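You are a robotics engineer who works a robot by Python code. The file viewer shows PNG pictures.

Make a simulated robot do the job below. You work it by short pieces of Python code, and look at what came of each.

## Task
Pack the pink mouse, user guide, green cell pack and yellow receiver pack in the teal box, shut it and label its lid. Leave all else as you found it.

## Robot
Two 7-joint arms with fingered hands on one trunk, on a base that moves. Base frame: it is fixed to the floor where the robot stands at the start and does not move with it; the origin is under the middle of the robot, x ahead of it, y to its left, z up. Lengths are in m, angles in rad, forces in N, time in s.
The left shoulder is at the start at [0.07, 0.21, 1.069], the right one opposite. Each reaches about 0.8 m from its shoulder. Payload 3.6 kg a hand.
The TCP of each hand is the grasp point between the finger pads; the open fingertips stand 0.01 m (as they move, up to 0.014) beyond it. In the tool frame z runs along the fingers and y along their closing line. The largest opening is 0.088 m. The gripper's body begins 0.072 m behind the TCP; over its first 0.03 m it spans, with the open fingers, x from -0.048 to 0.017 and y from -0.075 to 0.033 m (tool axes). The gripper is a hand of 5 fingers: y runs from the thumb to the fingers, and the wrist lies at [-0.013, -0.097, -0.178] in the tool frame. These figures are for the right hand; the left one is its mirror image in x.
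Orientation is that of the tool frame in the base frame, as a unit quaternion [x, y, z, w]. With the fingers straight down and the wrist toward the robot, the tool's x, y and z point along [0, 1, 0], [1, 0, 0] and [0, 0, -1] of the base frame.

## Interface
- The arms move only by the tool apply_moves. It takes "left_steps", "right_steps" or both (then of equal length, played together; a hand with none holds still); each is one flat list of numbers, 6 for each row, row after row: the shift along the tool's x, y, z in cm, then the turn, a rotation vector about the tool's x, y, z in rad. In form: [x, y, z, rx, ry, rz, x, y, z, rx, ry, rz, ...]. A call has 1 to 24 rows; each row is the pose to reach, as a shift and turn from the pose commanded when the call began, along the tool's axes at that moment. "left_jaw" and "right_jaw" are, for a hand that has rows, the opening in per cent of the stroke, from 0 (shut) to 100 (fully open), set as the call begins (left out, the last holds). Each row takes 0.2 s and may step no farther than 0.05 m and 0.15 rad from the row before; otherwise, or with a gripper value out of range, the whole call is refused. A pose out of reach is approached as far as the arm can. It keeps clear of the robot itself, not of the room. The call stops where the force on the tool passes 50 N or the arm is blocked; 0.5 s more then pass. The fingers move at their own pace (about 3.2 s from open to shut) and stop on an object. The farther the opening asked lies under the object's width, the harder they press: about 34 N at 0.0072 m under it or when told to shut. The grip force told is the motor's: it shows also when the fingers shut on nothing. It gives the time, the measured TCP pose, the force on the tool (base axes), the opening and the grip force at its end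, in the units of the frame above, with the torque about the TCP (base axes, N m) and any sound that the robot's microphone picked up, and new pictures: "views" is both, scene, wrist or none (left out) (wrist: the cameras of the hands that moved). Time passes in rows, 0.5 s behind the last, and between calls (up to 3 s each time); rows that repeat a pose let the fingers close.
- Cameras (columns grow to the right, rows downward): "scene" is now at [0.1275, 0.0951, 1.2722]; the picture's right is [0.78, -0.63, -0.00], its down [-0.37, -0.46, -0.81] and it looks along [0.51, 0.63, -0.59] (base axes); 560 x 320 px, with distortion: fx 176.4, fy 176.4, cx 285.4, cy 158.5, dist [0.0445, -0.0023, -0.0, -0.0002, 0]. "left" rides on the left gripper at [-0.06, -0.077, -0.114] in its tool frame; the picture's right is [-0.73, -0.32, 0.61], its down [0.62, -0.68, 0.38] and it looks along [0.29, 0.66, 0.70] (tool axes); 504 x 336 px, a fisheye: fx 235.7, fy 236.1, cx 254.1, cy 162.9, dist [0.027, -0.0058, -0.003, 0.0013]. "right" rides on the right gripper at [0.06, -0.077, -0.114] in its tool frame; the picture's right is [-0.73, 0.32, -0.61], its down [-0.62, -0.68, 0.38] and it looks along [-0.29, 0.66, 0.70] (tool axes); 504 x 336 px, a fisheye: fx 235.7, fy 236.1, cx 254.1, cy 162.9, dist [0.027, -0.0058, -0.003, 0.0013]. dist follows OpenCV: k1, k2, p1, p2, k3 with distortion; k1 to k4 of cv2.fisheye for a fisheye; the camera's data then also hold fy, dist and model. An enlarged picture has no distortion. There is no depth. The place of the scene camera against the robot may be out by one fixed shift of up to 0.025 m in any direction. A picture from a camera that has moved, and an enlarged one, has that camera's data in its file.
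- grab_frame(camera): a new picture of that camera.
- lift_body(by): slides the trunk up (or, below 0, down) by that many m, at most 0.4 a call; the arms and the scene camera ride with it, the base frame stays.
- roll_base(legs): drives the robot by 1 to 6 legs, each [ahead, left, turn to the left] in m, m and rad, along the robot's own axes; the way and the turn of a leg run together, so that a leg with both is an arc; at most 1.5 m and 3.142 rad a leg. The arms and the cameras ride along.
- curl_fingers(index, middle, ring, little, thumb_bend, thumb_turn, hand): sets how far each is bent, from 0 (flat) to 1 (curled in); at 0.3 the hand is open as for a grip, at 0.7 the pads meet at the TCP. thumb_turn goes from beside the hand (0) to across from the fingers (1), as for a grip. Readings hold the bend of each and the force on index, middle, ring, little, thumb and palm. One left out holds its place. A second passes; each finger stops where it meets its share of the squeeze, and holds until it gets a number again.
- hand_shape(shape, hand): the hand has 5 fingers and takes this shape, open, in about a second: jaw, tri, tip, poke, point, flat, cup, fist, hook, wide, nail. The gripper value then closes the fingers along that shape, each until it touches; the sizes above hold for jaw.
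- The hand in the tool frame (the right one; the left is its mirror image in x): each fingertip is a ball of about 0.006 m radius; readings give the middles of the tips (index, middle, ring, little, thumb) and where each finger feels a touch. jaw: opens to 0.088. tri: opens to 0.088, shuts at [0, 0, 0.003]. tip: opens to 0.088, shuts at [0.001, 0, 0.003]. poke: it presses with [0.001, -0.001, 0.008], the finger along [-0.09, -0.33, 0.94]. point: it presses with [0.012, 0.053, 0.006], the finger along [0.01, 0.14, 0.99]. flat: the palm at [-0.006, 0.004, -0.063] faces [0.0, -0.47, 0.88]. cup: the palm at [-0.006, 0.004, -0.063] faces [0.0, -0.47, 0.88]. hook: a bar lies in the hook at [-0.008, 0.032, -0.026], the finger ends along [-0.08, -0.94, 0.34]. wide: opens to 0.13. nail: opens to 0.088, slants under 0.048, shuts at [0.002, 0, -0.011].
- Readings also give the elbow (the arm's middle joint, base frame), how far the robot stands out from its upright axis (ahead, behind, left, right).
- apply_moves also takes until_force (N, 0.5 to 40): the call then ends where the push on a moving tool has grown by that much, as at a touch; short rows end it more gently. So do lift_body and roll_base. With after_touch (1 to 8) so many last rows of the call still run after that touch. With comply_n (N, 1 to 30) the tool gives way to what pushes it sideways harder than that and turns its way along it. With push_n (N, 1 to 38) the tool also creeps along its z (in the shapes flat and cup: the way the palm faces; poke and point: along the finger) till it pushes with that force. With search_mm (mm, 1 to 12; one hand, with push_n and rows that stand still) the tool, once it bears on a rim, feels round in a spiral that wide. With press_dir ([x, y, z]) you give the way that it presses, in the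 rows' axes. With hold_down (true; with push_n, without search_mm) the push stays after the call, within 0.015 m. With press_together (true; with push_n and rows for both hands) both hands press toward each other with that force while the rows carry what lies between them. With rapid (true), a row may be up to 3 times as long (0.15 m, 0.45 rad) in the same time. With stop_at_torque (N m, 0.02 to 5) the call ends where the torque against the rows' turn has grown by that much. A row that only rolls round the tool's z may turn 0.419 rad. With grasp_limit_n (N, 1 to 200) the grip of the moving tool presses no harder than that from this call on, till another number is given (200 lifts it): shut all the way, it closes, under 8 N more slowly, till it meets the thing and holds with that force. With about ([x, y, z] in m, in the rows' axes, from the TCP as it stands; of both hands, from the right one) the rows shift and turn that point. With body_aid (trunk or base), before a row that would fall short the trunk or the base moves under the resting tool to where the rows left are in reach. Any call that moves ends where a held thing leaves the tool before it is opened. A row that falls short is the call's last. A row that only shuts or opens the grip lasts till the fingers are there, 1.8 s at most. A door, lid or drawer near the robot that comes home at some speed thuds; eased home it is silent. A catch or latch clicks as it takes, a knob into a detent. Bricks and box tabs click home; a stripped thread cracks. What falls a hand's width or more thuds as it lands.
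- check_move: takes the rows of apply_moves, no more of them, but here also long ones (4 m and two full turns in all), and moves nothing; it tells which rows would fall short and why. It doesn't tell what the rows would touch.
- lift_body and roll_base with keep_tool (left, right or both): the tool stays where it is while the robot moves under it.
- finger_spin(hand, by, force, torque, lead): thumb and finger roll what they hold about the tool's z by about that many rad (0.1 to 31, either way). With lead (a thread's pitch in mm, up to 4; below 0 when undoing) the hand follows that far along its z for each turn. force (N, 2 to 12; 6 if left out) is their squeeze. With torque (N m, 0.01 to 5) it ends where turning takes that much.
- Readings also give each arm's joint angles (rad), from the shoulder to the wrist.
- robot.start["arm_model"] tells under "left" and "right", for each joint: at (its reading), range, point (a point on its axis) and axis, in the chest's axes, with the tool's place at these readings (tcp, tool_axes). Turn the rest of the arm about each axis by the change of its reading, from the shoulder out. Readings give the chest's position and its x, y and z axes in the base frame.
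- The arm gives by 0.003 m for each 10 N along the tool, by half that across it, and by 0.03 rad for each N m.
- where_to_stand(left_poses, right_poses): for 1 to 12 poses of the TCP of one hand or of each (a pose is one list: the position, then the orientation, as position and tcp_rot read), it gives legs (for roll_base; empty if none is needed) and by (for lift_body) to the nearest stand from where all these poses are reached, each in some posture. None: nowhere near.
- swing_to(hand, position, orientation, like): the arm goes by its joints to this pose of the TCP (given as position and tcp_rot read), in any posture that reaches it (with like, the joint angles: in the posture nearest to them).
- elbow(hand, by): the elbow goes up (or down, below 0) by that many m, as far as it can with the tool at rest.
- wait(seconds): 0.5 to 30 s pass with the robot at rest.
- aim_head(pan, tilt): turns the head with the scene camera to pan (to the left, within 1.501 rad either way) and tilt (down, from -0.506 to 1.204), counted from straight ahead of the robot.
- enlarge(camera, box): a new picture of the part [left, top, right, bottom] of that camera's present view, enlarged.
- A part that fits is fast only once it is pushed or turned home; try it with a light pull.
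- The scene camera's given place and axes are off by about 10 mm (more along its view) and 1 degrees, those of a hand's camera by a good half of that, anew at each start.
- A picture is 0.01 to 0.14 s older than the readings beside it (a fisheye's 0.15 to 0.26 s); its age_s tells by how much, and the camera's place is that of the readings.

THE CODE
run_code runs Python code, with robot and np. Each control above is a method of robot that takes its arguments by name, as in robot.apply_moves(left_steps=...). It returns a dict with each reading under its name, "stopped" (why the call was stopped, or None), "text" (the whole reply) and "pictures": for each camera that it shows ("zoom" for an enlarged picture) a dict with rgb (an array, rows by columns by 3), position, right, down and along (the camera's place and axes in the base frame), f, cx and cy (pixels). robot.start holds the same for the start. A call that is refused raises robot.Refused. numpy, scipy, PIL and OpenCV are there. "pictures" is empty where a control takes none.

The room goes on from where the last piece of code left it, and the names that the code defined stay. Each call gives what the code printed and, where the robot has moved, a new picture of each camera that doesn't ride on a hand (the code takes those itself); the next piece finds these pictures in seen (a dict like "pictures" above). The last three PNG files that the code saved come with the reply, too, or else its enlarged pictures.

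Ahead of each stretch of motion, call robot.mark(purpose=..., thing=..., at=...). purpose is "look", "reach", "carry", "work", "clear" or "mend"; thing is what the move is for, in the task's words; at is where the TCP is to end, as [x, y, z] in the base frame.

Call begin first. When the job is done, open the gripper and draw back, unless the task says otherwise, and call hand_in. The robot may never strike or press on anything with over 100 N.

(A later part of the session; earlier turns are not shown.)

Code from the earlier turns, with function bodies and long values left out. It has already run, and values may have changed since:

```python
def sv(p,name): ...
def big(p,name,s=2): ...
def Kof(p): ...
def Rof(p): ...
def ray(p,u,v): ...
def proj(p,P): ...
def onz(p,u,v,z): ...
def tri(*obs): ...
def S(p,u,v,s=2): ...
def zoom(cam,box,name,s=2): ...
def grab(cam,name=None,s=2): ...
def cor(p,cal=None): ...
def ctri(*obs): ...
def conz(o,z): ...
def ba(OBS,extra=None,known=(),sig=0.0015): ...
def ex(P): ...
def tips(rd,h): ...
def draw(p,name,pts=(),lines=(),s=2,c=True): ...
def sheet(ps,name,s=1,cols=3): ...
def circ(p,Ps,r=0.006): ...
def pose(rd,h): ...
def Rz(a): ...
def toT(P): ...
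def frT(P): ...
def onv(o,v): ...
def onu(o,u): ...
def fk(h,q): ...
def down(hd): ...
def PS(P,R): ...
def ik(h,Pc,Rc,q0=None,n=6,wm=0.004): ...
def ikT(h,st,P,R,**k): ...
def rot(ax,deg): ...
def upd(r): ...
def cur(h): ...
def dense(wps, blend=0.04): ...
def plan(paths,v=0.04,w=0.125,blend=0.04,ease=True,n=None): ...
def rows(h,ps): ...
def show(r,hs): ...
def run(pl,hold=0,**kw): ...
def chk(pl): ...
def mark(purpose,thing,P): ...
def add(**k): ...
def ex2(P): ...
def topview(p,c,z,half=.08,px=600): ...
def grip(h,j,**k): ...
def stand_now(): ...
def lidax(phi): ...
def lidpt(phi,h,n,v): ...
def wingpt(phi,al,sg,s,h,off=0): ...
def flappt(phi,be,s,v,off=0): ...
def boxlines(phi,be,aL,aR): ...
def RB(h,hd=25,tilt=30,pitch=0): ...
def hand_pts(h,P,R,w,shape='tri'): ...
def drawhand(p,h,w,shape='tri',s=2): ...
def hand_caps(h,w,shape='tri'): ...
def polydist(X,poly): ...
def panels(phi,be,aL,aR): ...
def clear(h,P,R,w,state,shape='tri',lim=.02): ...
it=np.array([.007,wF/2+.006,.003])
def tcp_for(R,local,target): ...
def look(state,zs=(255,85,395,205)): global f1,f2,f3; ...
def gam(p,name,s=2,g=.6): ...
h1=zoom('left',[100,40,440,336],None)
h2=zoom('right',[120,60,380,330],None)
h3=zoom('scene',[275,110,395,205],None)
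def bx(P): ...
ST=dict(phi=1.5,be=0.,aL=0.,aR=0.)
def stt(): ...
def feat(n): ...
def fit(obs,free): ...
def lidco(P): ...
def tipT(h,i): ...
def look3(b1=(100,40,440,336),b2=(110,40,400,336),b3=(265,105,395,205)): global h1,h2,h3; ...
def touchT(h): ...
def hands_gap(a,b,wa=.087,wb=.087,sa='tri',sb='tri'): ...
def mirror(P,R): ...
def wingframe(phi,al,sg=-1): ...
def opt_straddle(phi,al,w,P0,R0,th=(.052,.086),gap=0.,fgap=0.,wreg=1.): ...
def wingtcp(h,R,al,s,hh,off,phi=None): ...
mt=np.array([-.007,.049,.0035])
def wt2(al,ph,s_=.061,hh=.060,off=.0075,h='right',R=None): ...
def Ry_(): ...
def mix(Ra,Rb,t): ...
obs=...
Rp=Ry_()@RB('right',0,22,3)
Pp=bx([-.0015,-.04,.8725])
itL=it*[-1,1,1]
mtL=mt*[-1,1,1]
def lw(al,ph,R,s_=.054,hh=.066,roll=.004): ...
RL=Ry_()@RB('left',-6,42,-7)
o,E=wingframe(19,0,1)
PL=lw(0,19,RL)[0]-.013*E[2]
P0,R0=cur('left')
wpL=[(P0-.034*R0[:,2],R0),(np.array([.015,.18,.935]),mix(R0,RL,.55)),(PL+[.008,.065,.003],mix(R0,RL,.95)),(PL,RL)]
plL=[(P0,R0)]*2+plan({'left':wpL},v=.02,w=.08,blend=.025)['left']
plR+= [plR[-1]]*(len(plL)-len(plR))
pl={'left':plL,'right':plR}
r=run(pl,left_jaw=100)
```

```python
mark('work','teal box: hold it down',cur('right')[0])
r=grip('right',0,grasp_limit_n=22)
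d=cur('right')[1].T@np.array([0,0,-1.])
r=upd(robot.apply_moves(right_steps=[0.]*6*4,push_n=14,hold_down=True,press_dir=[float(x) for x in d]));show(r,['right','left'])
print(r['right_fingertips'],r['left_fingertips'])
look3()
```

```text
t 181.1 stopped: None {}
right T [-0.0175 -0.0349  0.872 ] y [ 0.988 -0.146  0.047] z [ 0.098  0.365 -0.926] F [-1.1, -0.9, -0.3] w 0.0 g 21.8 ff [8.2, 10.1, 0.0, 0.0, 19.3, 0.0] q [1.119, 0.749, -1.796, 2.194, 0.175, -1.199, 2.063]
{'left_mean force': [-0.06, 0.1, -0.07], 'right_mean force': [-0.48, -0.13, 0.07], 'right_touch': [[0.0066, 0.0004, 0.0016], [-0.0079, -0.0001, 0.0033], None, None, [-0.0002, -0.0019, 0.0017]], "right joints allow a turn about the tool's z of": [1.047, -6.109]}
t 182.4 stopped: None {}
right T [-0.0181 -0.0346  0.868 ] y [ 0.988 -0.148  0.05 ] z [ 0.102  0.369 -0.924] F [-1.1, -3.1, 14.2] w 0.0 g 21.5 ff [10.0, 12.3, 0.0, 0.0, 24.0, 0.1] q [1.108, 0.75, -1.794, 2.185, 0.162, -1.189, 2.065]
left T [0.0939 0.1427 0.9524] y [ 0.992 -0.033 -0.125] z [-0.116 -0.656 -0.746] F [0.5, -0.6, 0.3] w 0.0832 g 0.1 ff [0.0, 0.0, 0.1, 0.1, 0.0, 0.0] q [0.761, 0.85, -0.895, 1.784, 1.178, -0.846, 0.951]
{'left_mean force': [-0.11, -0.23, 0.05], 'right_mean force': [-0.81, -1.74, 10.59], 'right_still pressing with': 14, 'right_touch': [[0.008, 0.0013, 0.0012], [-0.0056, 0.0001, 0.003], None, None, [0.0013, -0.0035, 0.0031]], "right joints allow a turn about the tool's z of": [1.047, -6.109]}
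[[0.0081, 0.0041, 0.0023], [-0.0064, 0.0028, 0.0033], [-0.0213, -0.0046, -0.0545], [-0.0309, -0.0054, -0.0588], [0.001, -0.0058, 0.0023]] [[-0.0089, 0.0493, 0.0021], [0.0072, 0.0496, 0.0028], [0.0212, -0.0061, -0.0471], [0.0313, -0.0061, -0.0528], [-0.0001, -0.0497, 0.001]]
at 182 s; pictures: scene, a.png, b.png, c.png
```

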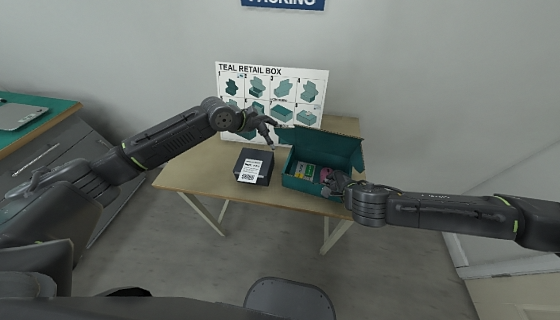

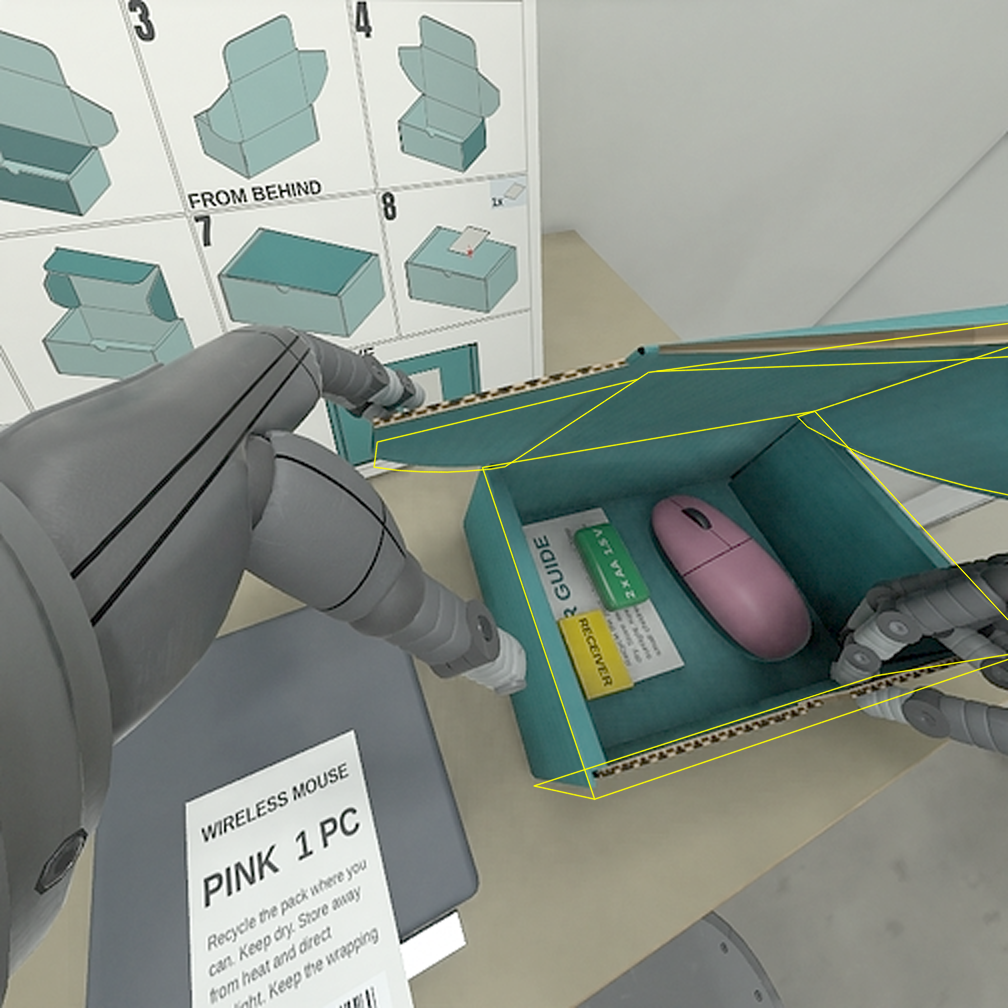

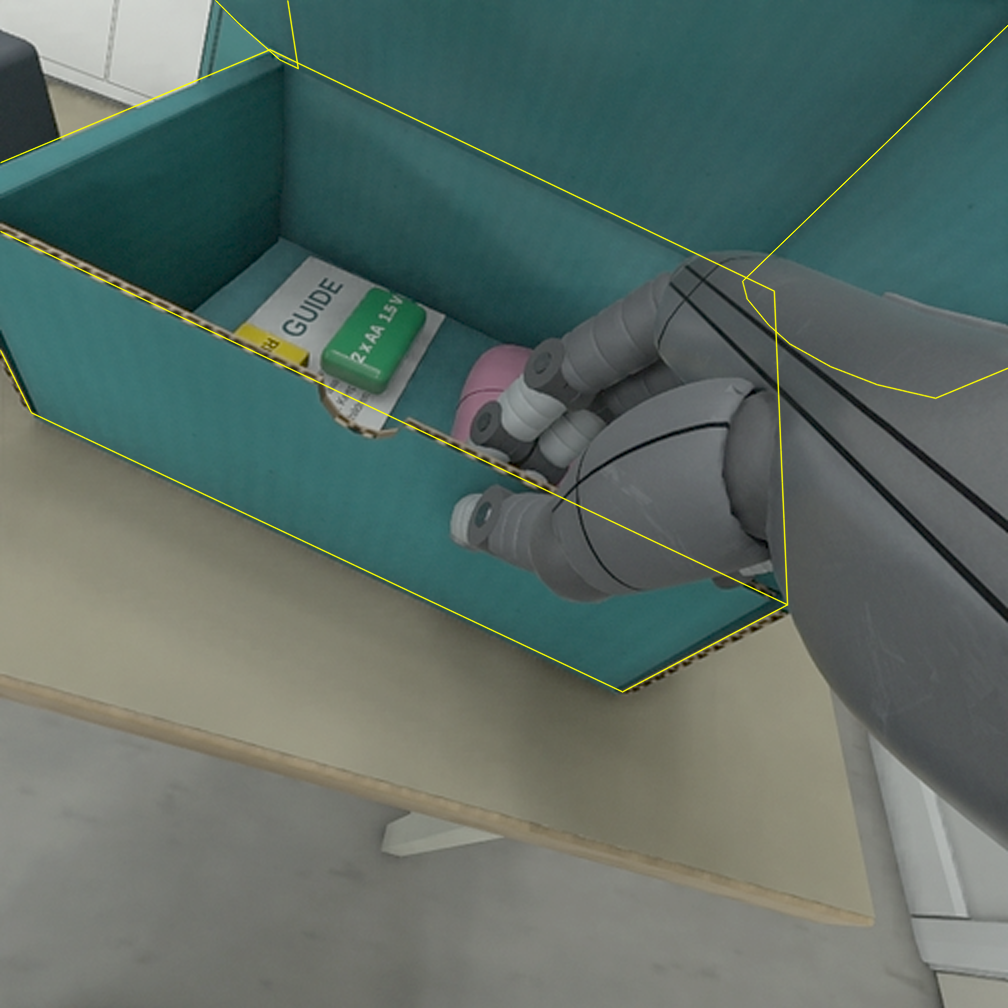

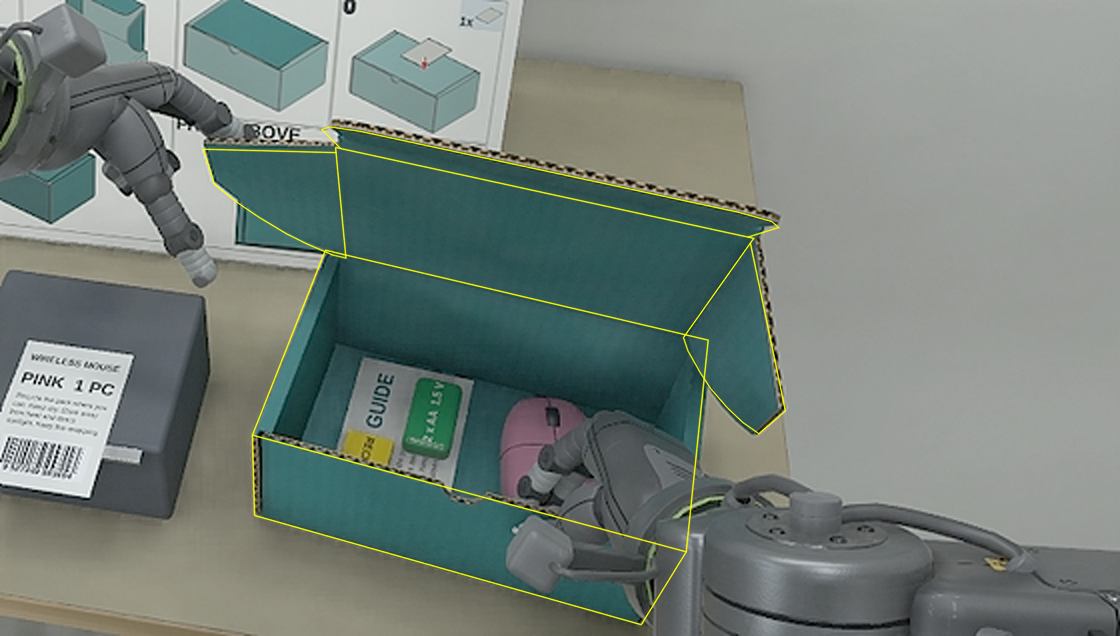

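```python
obs=[('FRB',S(h3,640,624)),('FLB',S(h3,257,516)),('FLT',S(h3,255,436)),('WLa',S(h3,203,144)),('WRa',S(h3,784,409)),('WRb',S(h3,759,433)),('BLT',S(h2,262,52)),('front',S(h2,20,238)),('front',S(h2,460,446)),('front',S(h1,600,773)),('front',S(h1,810,704)),('FRB',S(h2,627,692)),('FLB',S(h2,33,412)),('WLa',S(h1,374,423)),('CL',S(h1,641,351)),('tip',S(h3,400,137)),('tip',S(h3,700,201))]
fit(obs,['u','v','yaw','phi','aR','be'])
sch=[(0,18),(12,18.5),(24,18.5),(36,17.5),(48,16),(60,15)]
wp=[(lw(al,ph,RL)[0],RL) for al,ph in sch]
pl=plan({'left':wp},v=.006,blend=.004);chk(pl)
mark('work','teal box: left side flap',wp[-1][0])
r=run(pl,until_force=9)
ST['aL']=60;ST['phi']=15
print(r['right_contact_force'],touchT('left'),wp[-1][0])
look3()
```

```text
{'u': -0.0121, 'v': -0.0056, 'yaw': -8.2969, 'pitch': 0.0, 'phi': 17.1926, 'be': 25.5796, 'aL': 0, 'aR': 64.1876} [('FRB', 0.8), ('FLB', 1.5), ('FLT', 1.5), ('WLa', 1.8), ('WRa', 2.2), ('WRb', 1.7), ('BLT', 3.9), ('front', 0.7), ('front', 0.4), ('front', 4.3), ('front', 4.7), ('FRB', 1.3), ('FLB', 0.2), ('WLa', 2.4), ('CL', 1.8), ('tip', 0.1), ('tip', 0.1)]
13 rows: every row is in reach
left fingertips at the last pose, as now bent (base frame): [[0.7, 0.272, 0.937], [0.697, 0.282, 0.926], [0.636, 0.311, 0.961], [0.632, 0.321, 0.958], [0.603, 0.253, 0.945]]
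t 186.1 stopped: None {}
left T [0.0305 0.1273 0.9394] y [ 0.992 -0.028 -0.124] z [-0.112 -0.654 -0.748] F [1.5, 2.9, 0.0] w 0.0817 g 0.1 ff [4.1, 0.1, 0.0, 0.0, 0.0, 0.1] q [0.637, 0.942, -0.909, 2.033, 0.981, -0.819, 1.182]
{'left_touch': [[-0.0078, 0.048, 0.0039], None, None, None, None], 'right_still pressing with': 14, 'right_touch': [[0.0102, 0.0012, 0.0018], [-0.0069, -0.0012, 0.0029], None, None, [0.0007, -0.0029, 0.0024]], "left joints allow a turn about the tool's z of": [0.349, -2.618]}
[-1.0, -3.5, 12.9] {0: array([0.0781, 0.1175, 0.9356])} [0.0323 0.1268 0.9399]
at 186 s; pictures: scene, a.png, b.png, c.png
```

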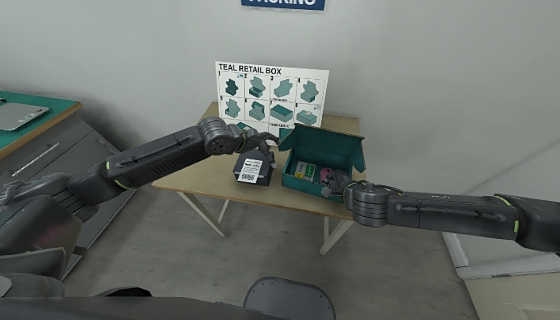

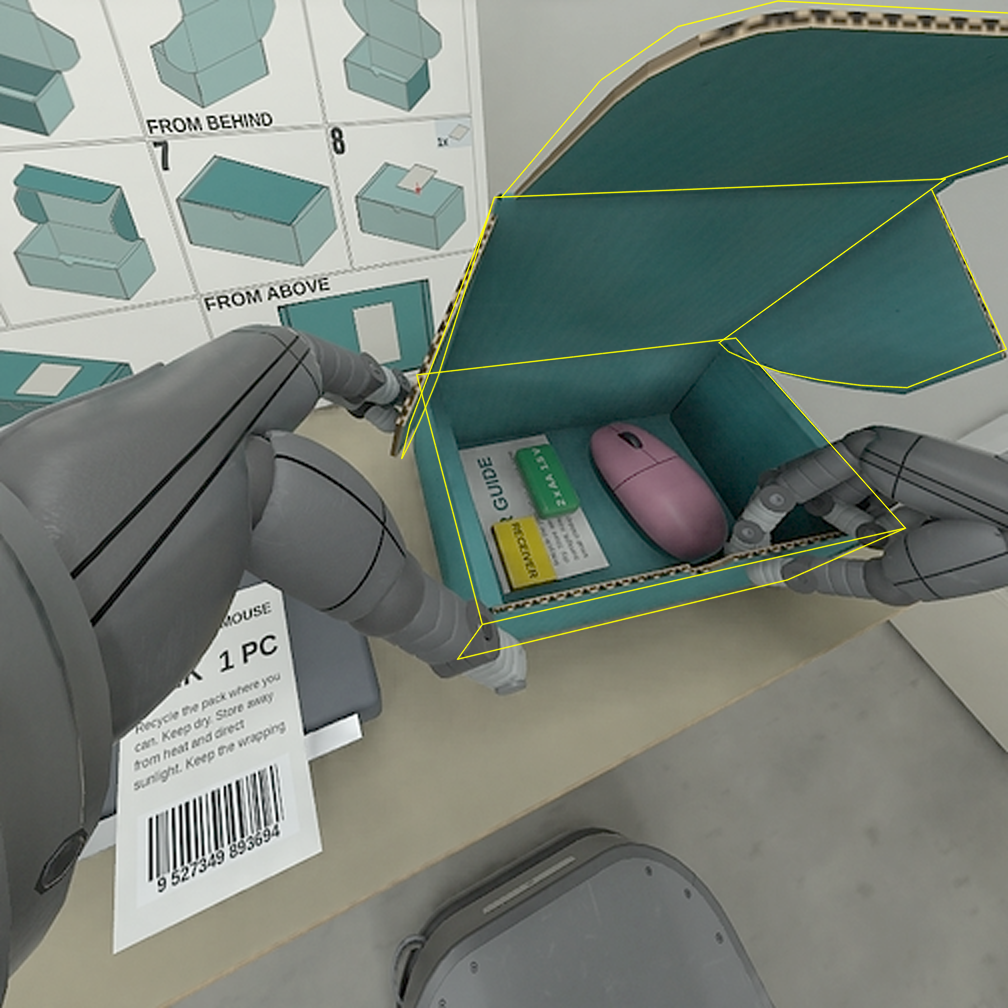

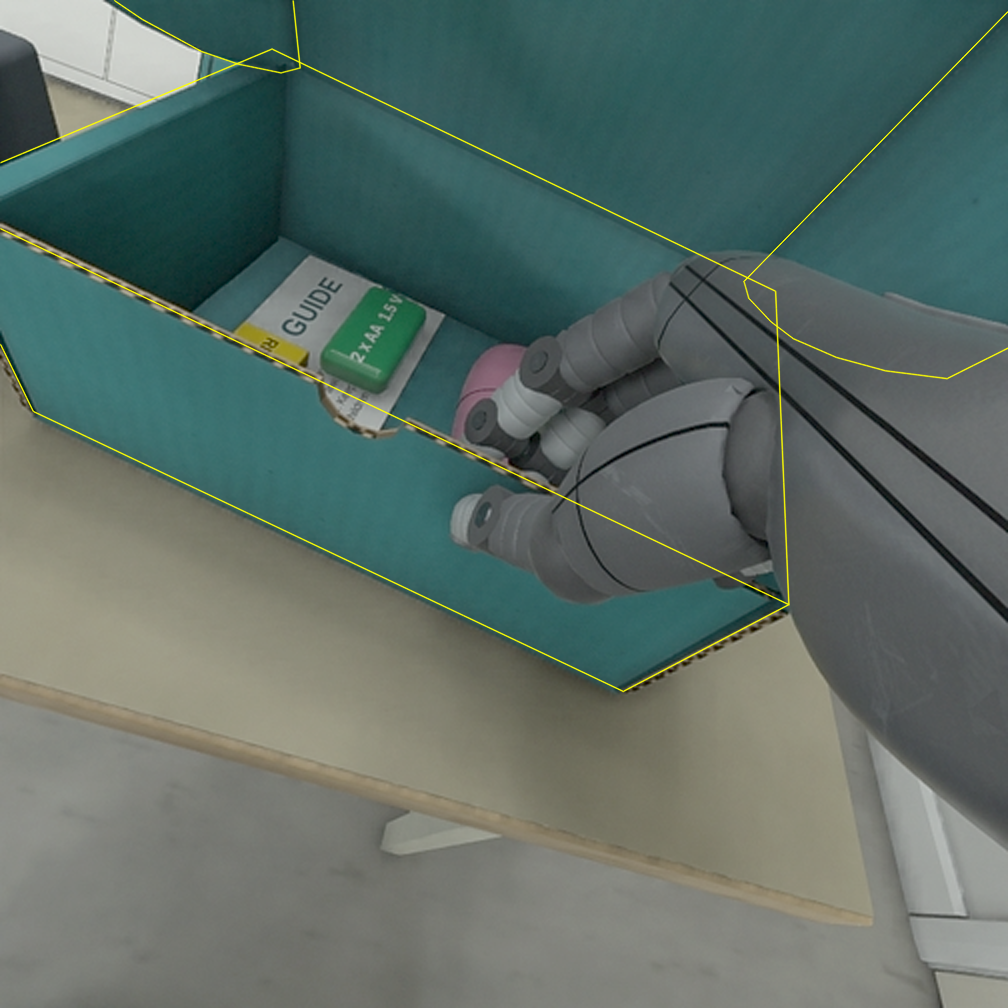

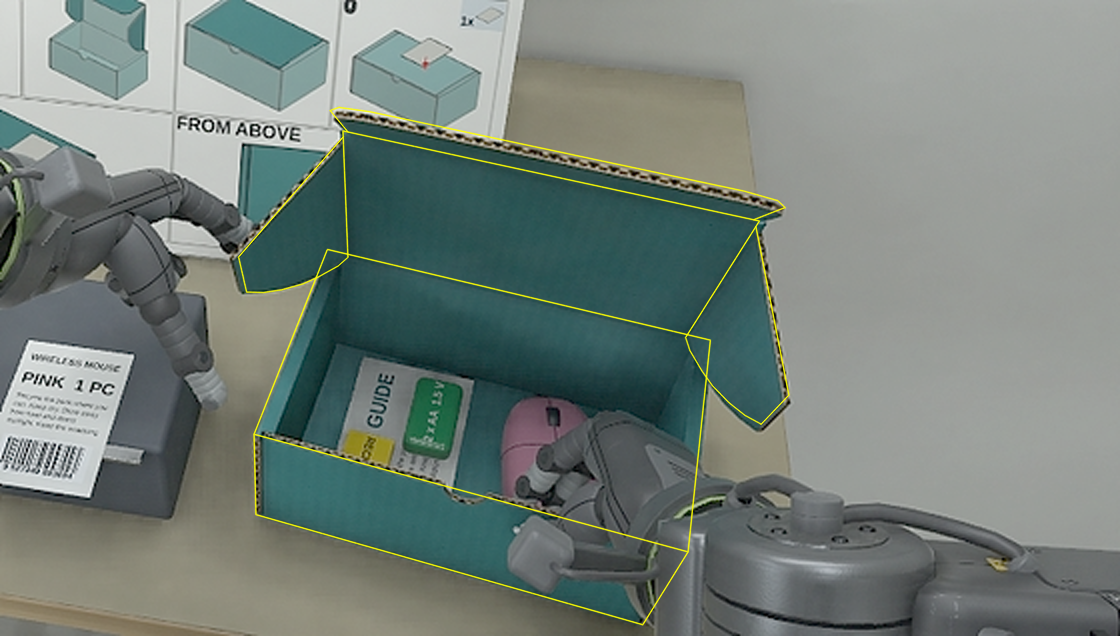

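```python
sch=[(72,14.5),(84,15),(100,16)]
wp=[(lw(al,ph,RL)[0],RL) for al,ph in sch]
pl=plan({'left':wp},v=.006,blend=.004)
mark('work','teal box: left side flap',wp[-1][0])
r=run(pl,until_force=8)
ST['aL']=100;ST['phi']=16
print(r['right_contact_force'],touchT('left'),wp[-1][0],r['left_ft_torque'])
look3()
```

```text
t 188.3 stopped: None {}
left T [0.0191 0.0939 0.9375] y [ 0.991 -0.043 -0.124] z [-0.121 -0.661 -0.741] F [-0.5, 2.2, 0.5] w 0.0849 g 0.1 ff [1.6, 0.1, 0.1, 0.0, 0.1, 0.0] q [0.623, 0.873, -0.923, 2.068, 0.883, -0.86, 1.253]
{'left_touch': [[-0.0111, 0.0448, 0.0095], None, None, None, None], 'right_still pressing with': 14, 'right_touch': [[0.0023, 0.0009, 0.0023], [-0.0067, 0.0011, 0.0025], None, None, [-0.0002, -0.0026, 0.0021]], "left joints allow a turn about the tool's z of": [0.349, -2.618]}
[-1.8, 0.0, 15.3] {0: array([0.0629, 0.0774, 0.9322])} [0.0202 0.0958 0.937 ] [0.02, -0.02, 0.06]
at 188 s; pictures: scene, a.png, b.png, c.png
```

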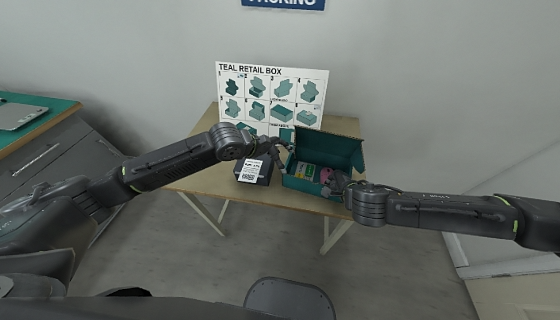

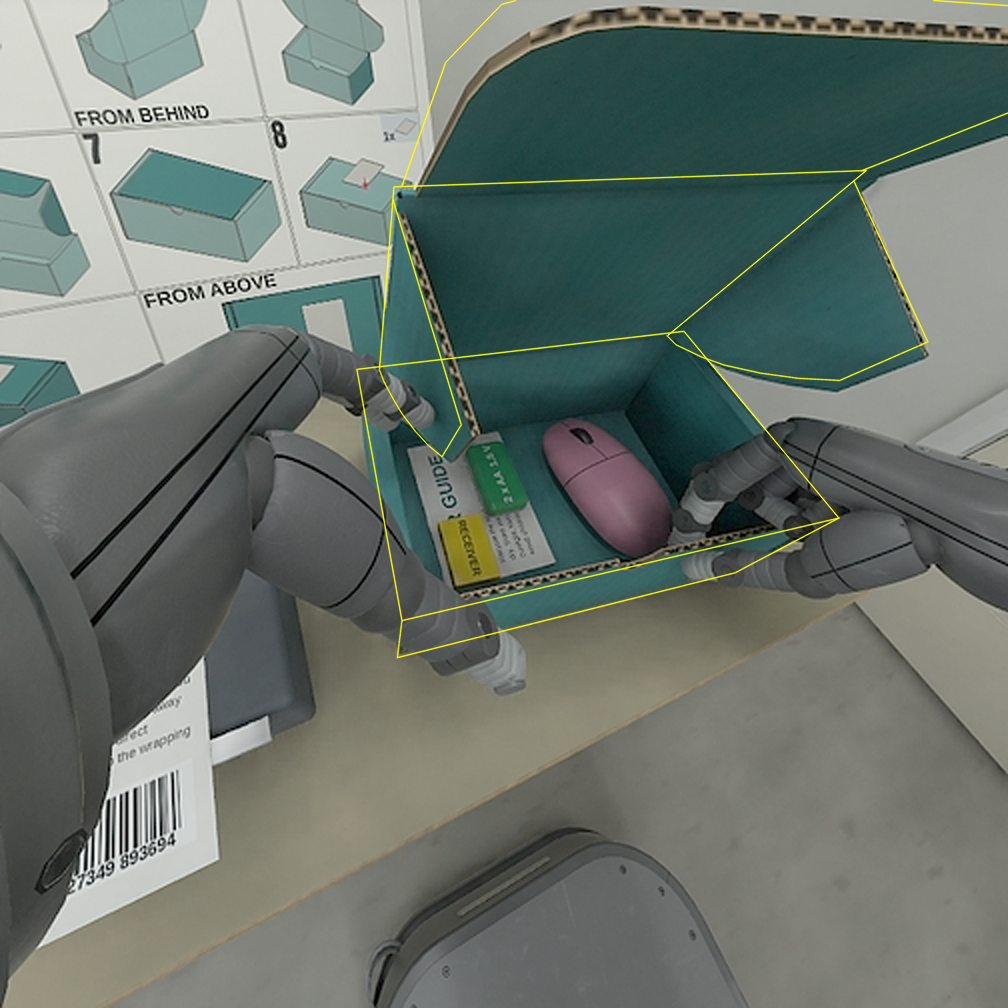

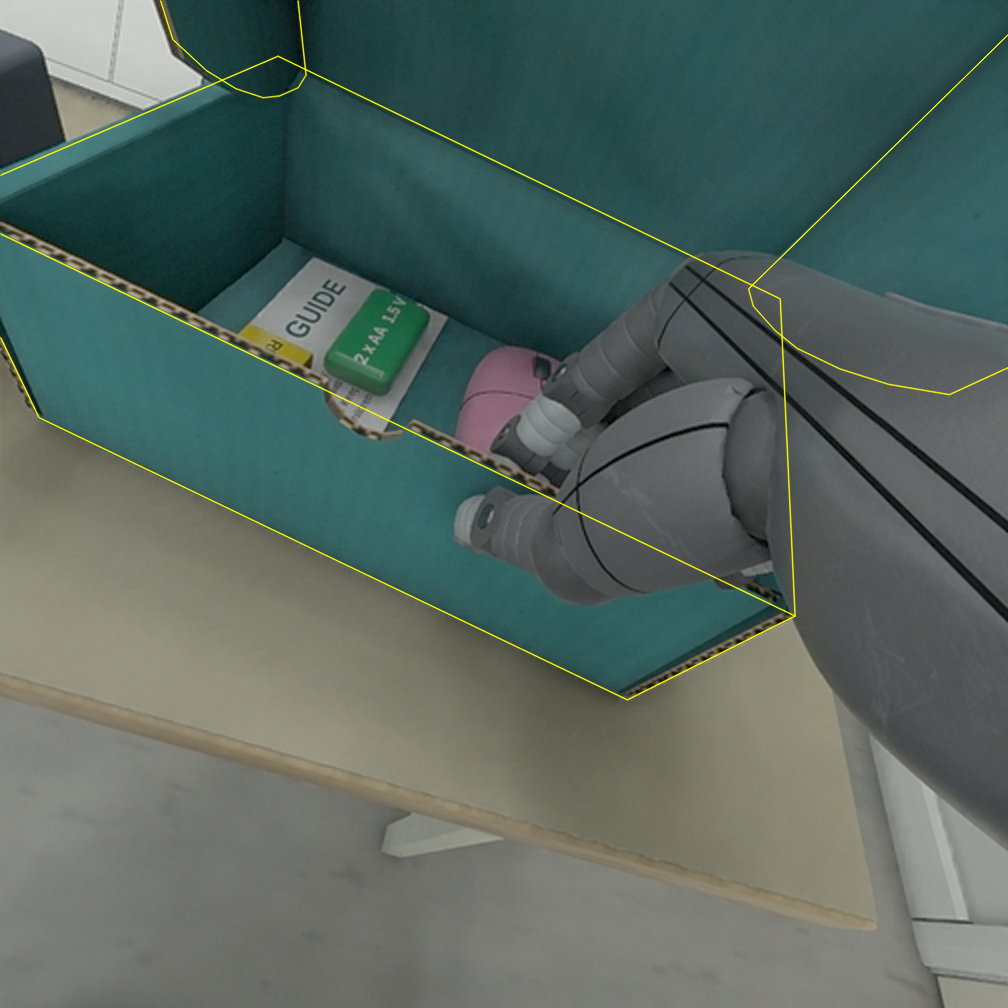

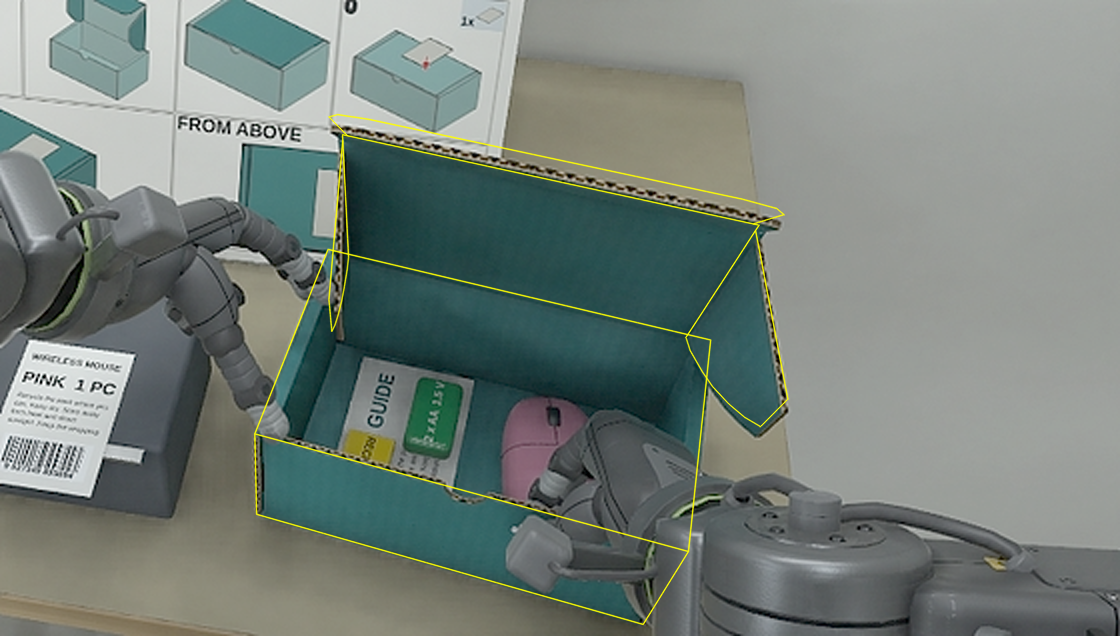

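```python
obs=[('FRB',S(h3,640,624)),('FLB',S(h3,257,516)),('WLa',S(h3,334,311)),('WLb',S(h3,340,341)),('WRa',S(h3,785,411)),('WRb',S(h3,759,435)),('front',S(h2,20,238)),('front',S(h2,460,446)),('FRB',S(h2,630,698)),('FLB',S(h2,36,416)),('WLa',S(h1,476,434)),('CL',S(h1,398,194)),('WRa',S(h1,926,355)),('WRb',S(h1,838,390)),('tip',S(h3,400,143)),('tip',S(h3,700,208))]
fit(obs,['u','v','yaw','phi','aR','aL','be'])
def thl(h,w): return np.array([0,-w/2-.006,.002])
def fing(h,w,i): return np.array([(.007 if i==0 else -.007)*(1 if h=='right' else -1),w/2+.006,.003])
def lidco_(ph,P):
    o=lidpt(ph,0,0,0);E=np.array([lidpt(ph,1,0,0),lidpt(ph,0,1,0),lidpt(ph,0,0,1)])-o;return E@(np.array(P)-o)
def rc(al,ph,R,w,s_=.055,hh=.076): return tcp_for(R,thl('right',w),wingpt(ph,al,-1,s_,hh,.0062))
print([ (j['range']) for j in robot.start['arm_model']['right']['joints']] if 'joints' in robot.start['arm_model']['right'] else robot.start['arm_model']['right'])
for hd,tilt,pt in [(22,30,30),(22,42,28),(20,50,25),(22,45,35)]:
    R=Ry_()@RB('right',hd,tilt,pt);w=.057;print(hd,tilt,pt)
    for al,ph in [(63,18),(92,18),(92,33),(92,47)]:
        Q=rc(al,ph,R,w);q,e,el=ikT('right',stand_now(),Q,R,n=1,q0=r['right_joint angles'])
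        print(' ',al,ph,Q.round(3),[lidco_(ph,Q+R@fing('right',w,i)).round(4) for i in (0,1)],clear('right',Q,R,w,(ph,25,92,al),lim=.012),q.round(2),round(e,4))
```

```text
{'u': -0.0124, 'v': -0.0059, 'yaw': -8.4072, 'pitch': 0.0, 'phi': 18.7033, 'be': 23.9019, 'aL': 103.6166, 'aR': 64.1694} [('FRB', 1.6), ('FLB', 1.2), ('WLa', 1.0), ('WLb', 1.2), ('WRa', 0.3), ('WRb', 0.6), ('front', 0.3), ('front', 1.2), ('FRB', 1.3), ('FLB', 0.9), ('WLa', 0.8), ('CL', 2.1), ('WRa', 0.2), ('WRb', 1.2), ('tip', 0.1), ('tip', 0.1)]
{'at': [2.21762, 0.32009, -1.74707, 1.99596, 1.49749, -1.41023, 1.68389], 'range': [[-1.15192, 2.96706], [-0.40143, 2.56563], [-2.56563, 2.56563], [0.03491, 2.51327], [-2.86234, 2.86234], [-1.41372, 1.41372], [-3.00197, 3.00197]], 'point': [[0.0685, -0.1439, 0.0], [0.0685, -0.2118, -0.0001], [0.1381, -0.2409, 0.0526], [0.3109, -0.2814, 0.177], [0.3361, -0.1871, 0.1749], [0.3379, 0.0072, 0.1369], [0.3711, 0.0073, 0.0931]], 'axis': [[0.0, -1.0, -0.0015], [0.6038, 0.0012, -0.7972], [0.7567, -0.3156, 0.5726], [-0.5504, 0.1652, 0.8184], [0.0094, 0.9814, -0.1918], [0.7923, 0.1097, 0.6002], [0.6037, 0.0014, -0.7972]], 'slides': [False, False, False, False, False, False, False], 'tcp': [0.4352, 0.0202, -0.0406], 'tool_axes': [[0.0017, 1.0, 0.003], [1.0, -0.0017, 0.0024], [0.0024, 0.003, -1.0]]}
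22 30 30
  63 18 [ 0.061 -0.123  0.959] [array([ 0.0914, -0.0134, -0.0951]), array([ 0.0855, -0.0193, -0.1063])] lid:ind2=6,ind1=12 | wR:th2=-3,th1=2,ind2=6 [ 0.5   1.03 -0.85  2.1   0.41 -0.52  0.98] 0.0
  92 18 [ 0.057 -0.096  0.956] [array([ 0.0914, -0.0044, -0.0688]), array([ 0.0855, -0.0103, -0.0801])] lid:ind2=-3,ind0=-2,mid2=3 | flap:ind0=-4,ind1=3,palm=6 | wR:th2=-3,th1=4,ind0=5 [ 0.51  0.96 -0.89  2.12  0.32 -0.6   1.03] 0.0
  92 33 [ 0.045 -0.095  0.934] [array([ 0.0754, -0.0064, -0.0688]), array([ 0.0682, -0.0106, -0.0801])] lid:ind2=-1,ind0=3,mid2=3 | flap:ind0=4,palm=9 | wR:th2=-3,th1=4,ind0=4 [ 0.45  0.96 -0.9   2.12  0.21 -0.56  1.09] 0.0
  92 47 [ 0.04  -0.094  0.912] [array([ 0.0605, -0.0044, -0.0688]), array([ 0.0525, -0.0067, -0.0801])] lid:ind2=-3,mid2=-1,ring0=8 | wR:th2=-3,th1=4,ring0=8 | rim:th2=3 [ 0.35  0.91 -0.84  2.09  0.18 -0.53  1.04] 0.0
22 42 28
  63 18 [ 0.062 -0.124  0.958] [array([ 0.0906, -0.014 , -0.0957]), array([ 0.0821, -0.0194, -0.1053])] lid:ind2=6 | wR:th2=-3,th1=5,ind2=6 [ 0.5   1.05 -0.85  1.98  0.97 -0.31  0.6 ] 0.0
  92 18 [ 0.057 -0.097  0.955] [array([ 0.0906, -0.005 , -0.0695]), array([ 0.0821, -0.0104, -0.0791])] lid:ind2=-3,ind0=1,mid2=3 | flap:ind0=2,ind1=9 | wR:th2=-3,ind0=3,th1=7 [ 0.48  0.97 -0.83  2.01  0.79 -0.38  0.74] 0.0
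  92 33 [ 0.046 -0.095  0.933] [array([ 0.0745, -0.0067, -0.0695]), array([ 0.0649, -0.0098, -0.0791])] lid:ind2=-1,mid2=2,ring0=9 | wR:th2=-3,th1=7,ring0=9 [ 0.4   0.96 -0.81  2.01  0.73 -0.35  0.73] 0.0
  92 47 [ 0.04  -0.094  0.911] [array([ 0.0596, -0.0045, -0.0695]), array([ 0.0495, -0.0051, -0.0791])] lid:ind2=-3,mid2=-3,ring0=9 | wR:th2=-3,th1=7,ring0=9 | rim:th2=3 [ 0.33  0.92 -0.78  1.97  0.73 -0.32  0.67] 0.0
20 50 25
  63 18 [ 0.063 -0.125  0.956] [array([ 0.0884, -0.0158, -0.0984]), array([ 0.0781, -0.0202, -0.1069])] lid:ind2=8 | wR:th2=-3,th1=7,ind2=8 [ 1.03  1.14 -1.52  1.89  0.72  0.02  1.17] 0.0
  92 18 [ 0.059 -0.098  0.953] [array([ 0.0884, -0.0068, -0.0722]), array([ 0.0781, -0.0112, -0.0807])] lid:ind2=-1,mid2=3,ind1=8 | flap:ind0=12 | wR:th2=-3,ind0=9,th1=9 [ 0.57  1.02 -0.96  1.93  1.2  -0.22  0.51] 0.0
  92 33 [ 0.047 -0.097  0.932] [array([ 0.0719, -0.0079, -0.0722]), array([ 0.0609, -0.0095, -0.0807])] lid:ind2=0,mid2=2,ind1=11 | wR:th2=-3,th1=8,mid2=11 [ 0.52  1.01 -0.97  1.92  1.14 -0.17  0.53] 0.0
  92 47 [ 0.041 -0.096  0.91 ] [array([ 0.0568, -0.005 , -0.0722]), array([ 0.0457, -0.0039, -0.0807])] lid:mid2=-4,ind2=-3,ind1=10 | wR:th2=-3,th1=8,mid2=9 | rim:th2=3 [ 0.55  1.01 -1.08  1.89  1.05 -0.09  0.6 ] 0.0
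22 45 35
  63 18 [ 0.06  -0.124  0.961] [array([ 0.0981, -0.0117, -0.0959]), array([ 0.0898, -0.0182, -0.1051])] lid:ind2=4,ind1=11 | wR:th2=-3,ind2=4,th1=5 [ 0.49  1.07 -0.88  1.98  0.93 -0.16  0.57] 0.0
  92 18 [ 0.055 -0.096  0.958] [array([ 0.0981, -0.0027, -0.0697]), array([ 0.0898, -0.0092, -0.0789])] lid:ind2=-5,ind0=-1,ind1=2 | flap:ind0=0,ind1=3 | wR:th2=-3,ind0=3,ind1=6 [ 0.41  0.97 -0.79  2.01  0.77 -0.26  0.65] 0.0
  92 33 [ 0.044 -0.095  0.936] [array([ 0.0824, -0.0065, -0.0697]), array([ 0.0726, -0.0105, -0.0789])] lid:ind2=-1,mid2=3,ind0=8 | flap:ind0=11 | wR:th2=-3,th1=8,ind0=8 [ 0.33  0.95 -0.77  2.    0.71 -0.22  0.65] 0.0
  92 47 [ 0.038 -0.094  0.914] [array([ 0.0673, -0.0062, -0.0697]), array([ 0.0568, -0.0078, -0.0789])] lid:ind2=-1,mid2=0,ring0=10 | wR:th2=-3,th1=7,ring0=10 | rim:th2=3,th1=12 [ 0.29  0.93 -0.79  1.96  0.68 -0.18  0.64] 0.0
at 188 s; pictures: none, as the robot has not moved
```

```python
RC0=Ry_()@RB('right',19,50,24);RC1=Ry_()@RB('right',19,48,36)
o,E=wingframe(18,64,-1)
PC=rc(64,18,RC0,.058)-.012*E[2]
P0,R0=cur('right')
wpR=[(P0-.036*R0[:,2]+[-.002,0,0],R0),(np.array([-.062,-.10,.925]),mix(R0,RC0,.3)),(np.array([-.03,-.205,.945]),mix(R0,RC0,.7)),(PC+[-.003,-.045,0],RC0),(PC,RC0)]
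plR=[(P0,R0)]*2+plan({'right':wpR},v=.022,w=.09,blend=.03)['right']
for i,(P,R) in enumerate(plR):
    w=min(.058,.0055*(i+1));print(P.round(3),clear('right',P,R,w,(18.5,24,90,64),lim=.025))
plL=plan({'left':[(lw(86,17,RL)[0],RL)]},v=.005)['left'];plL+=[plL[-1]]*(len(plR)-len(plL))
pl={'left':plL,'right':plR};chk(pl)
```

```text
[-0.018 -0.034  0.871] rim:mid1=-7,ind1=-7,ind2=-6
[-0.018 -0.034  0.871] rim:mid1=-8,ind1=-7,ind2=-6
[-0.02  -0.039  0.883] wR:palm=25 | rim:ind2=-7,mid1=-7,mid2=-7
[-0.025 -0.049  0.9  ] wR:palm=20 | rim:mid2=4,ind2=10,mid1=10
[-0.036 -0.064  0.91 ] rim:mid2=15,ind2=21,mid1=22
[-0.047 -0.08   0.917] wR:mid0=21,mid1=23 | rim:mid2=23
[-0.055 -0.098  0.923] wR:mid0=13,mid1=14
[-0.056 -0.119  0.928] wR:mid0=14,mid1=14,ind1=20
[-0.05  -0.138  0.932] wR:ind1=14,ind2=15,mid1=17
[-0.044 -0.158  0.936] wR:ind1=22,ind2=22
[-0.038 -0.178  0.94 ] 
[-0.027 -0.195  0.944] 
[-0.008 -0.199  0.948] 
[ 0.013 -0.194  0.951] 
[ 0.033 -0.189  0.953] 
[ 0.052 -0.182  0.956] 
[ 0.064 -0.166  0.957] 
[ 0.066 -0.145  0.957] lid:ind2=24 | wR:th2=17,ind2=24
[ 0.067 -0.136  0.957] lid:ind2=19 | wR:th2=10,ind2=19,th1=19
19 rows: every row is in reach
left fingertips at the last pose, as now bent (base frame): [[0.688, 0.249, 0.932], [0.694, 0.262, 0.923], [0.632, 0.291, 0.958], [0.629, 0.301, 0.955], [0.6, 0.233, 0.941]]
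right fingertips at the last pose, as now bent (base frame): [[0.765, 0.03, 0.951], [0.769, 0.026, 0.945], [0.776, -0.027, 0.974], [0.782, -0.035, 0.97], [0.758, 0.024, 0.946]]
at 188 s; pictures: scene
```

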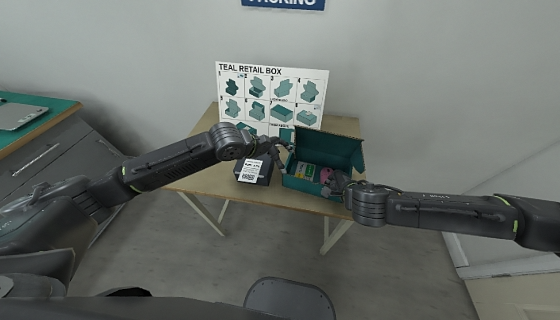

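```python
wpR=[(P0-.038*R0[:,2]+[-.003,0,0],R0),(np.array([-.070,-.10,.925]),mix(R0,RC0,.3)),(np.array([-.04,-.21,.945]),mix(R0,RC0,.7)),(PC+[-.003,-.045,.003],RC0),(PC+[0,0,.003],RC0)]
plR=[(P0,R0)]*2+plan({'right':wpR},v=.023,w=.09,blend=.03)['right']
plL=plan({'left':[(lw(86,17,RL)[0],RL)]},v=.006)['left'];plL+=[plL[-1]]*(len(plR)-len(plL))
pl={'left':plL,'right':plR}
mark('reach','teal box: right side flap and lid',PC)
r=run(pl,right_jaw=68)
print(PC)
ST['aL']=86
look3()
```

```text
t 192.9 stopped: None {}
left T [0.0231 0.1079 0.935 ] y [ 0.992 -0.044 -0.117] z [-0.117 -0.651 -0.75 ] F [-0.4, 0.9, 0.1] w 0.0849 g 0.1 ff [0.8, 0.0, 0.0, 0.1, 0.0, 0.0] q [0.618, 0.908, -0.916, 2.065, 0.911, -0.838, 1.222]
right T [ 0.0659 -0.1371  0.9524] y [0.904 0.199 0.378] z [ 0.135  0.706 -0.695] F [0.1, 0.3, 0.6] w 0.0586 g 0.0 ff [0.0, 0.1, 0.1, 0.1, 0.0, 0.1] q [0.908, 1.159, -1.37, 1.885, -0.904, 0.051, 2.779]
{'left_touch': [[-0.0114, 0.0448, 0.0077], None, None, None, None], "left joints allow a turn about the tool's z of": [0.349, -2.618], "right joints allow a turn about the tool's z of": [0.0, 0.0]}
[ 0.0669 -0.1365  0.9573]
at 193 s; pictures: scene, a.png, b.png, c.png
```

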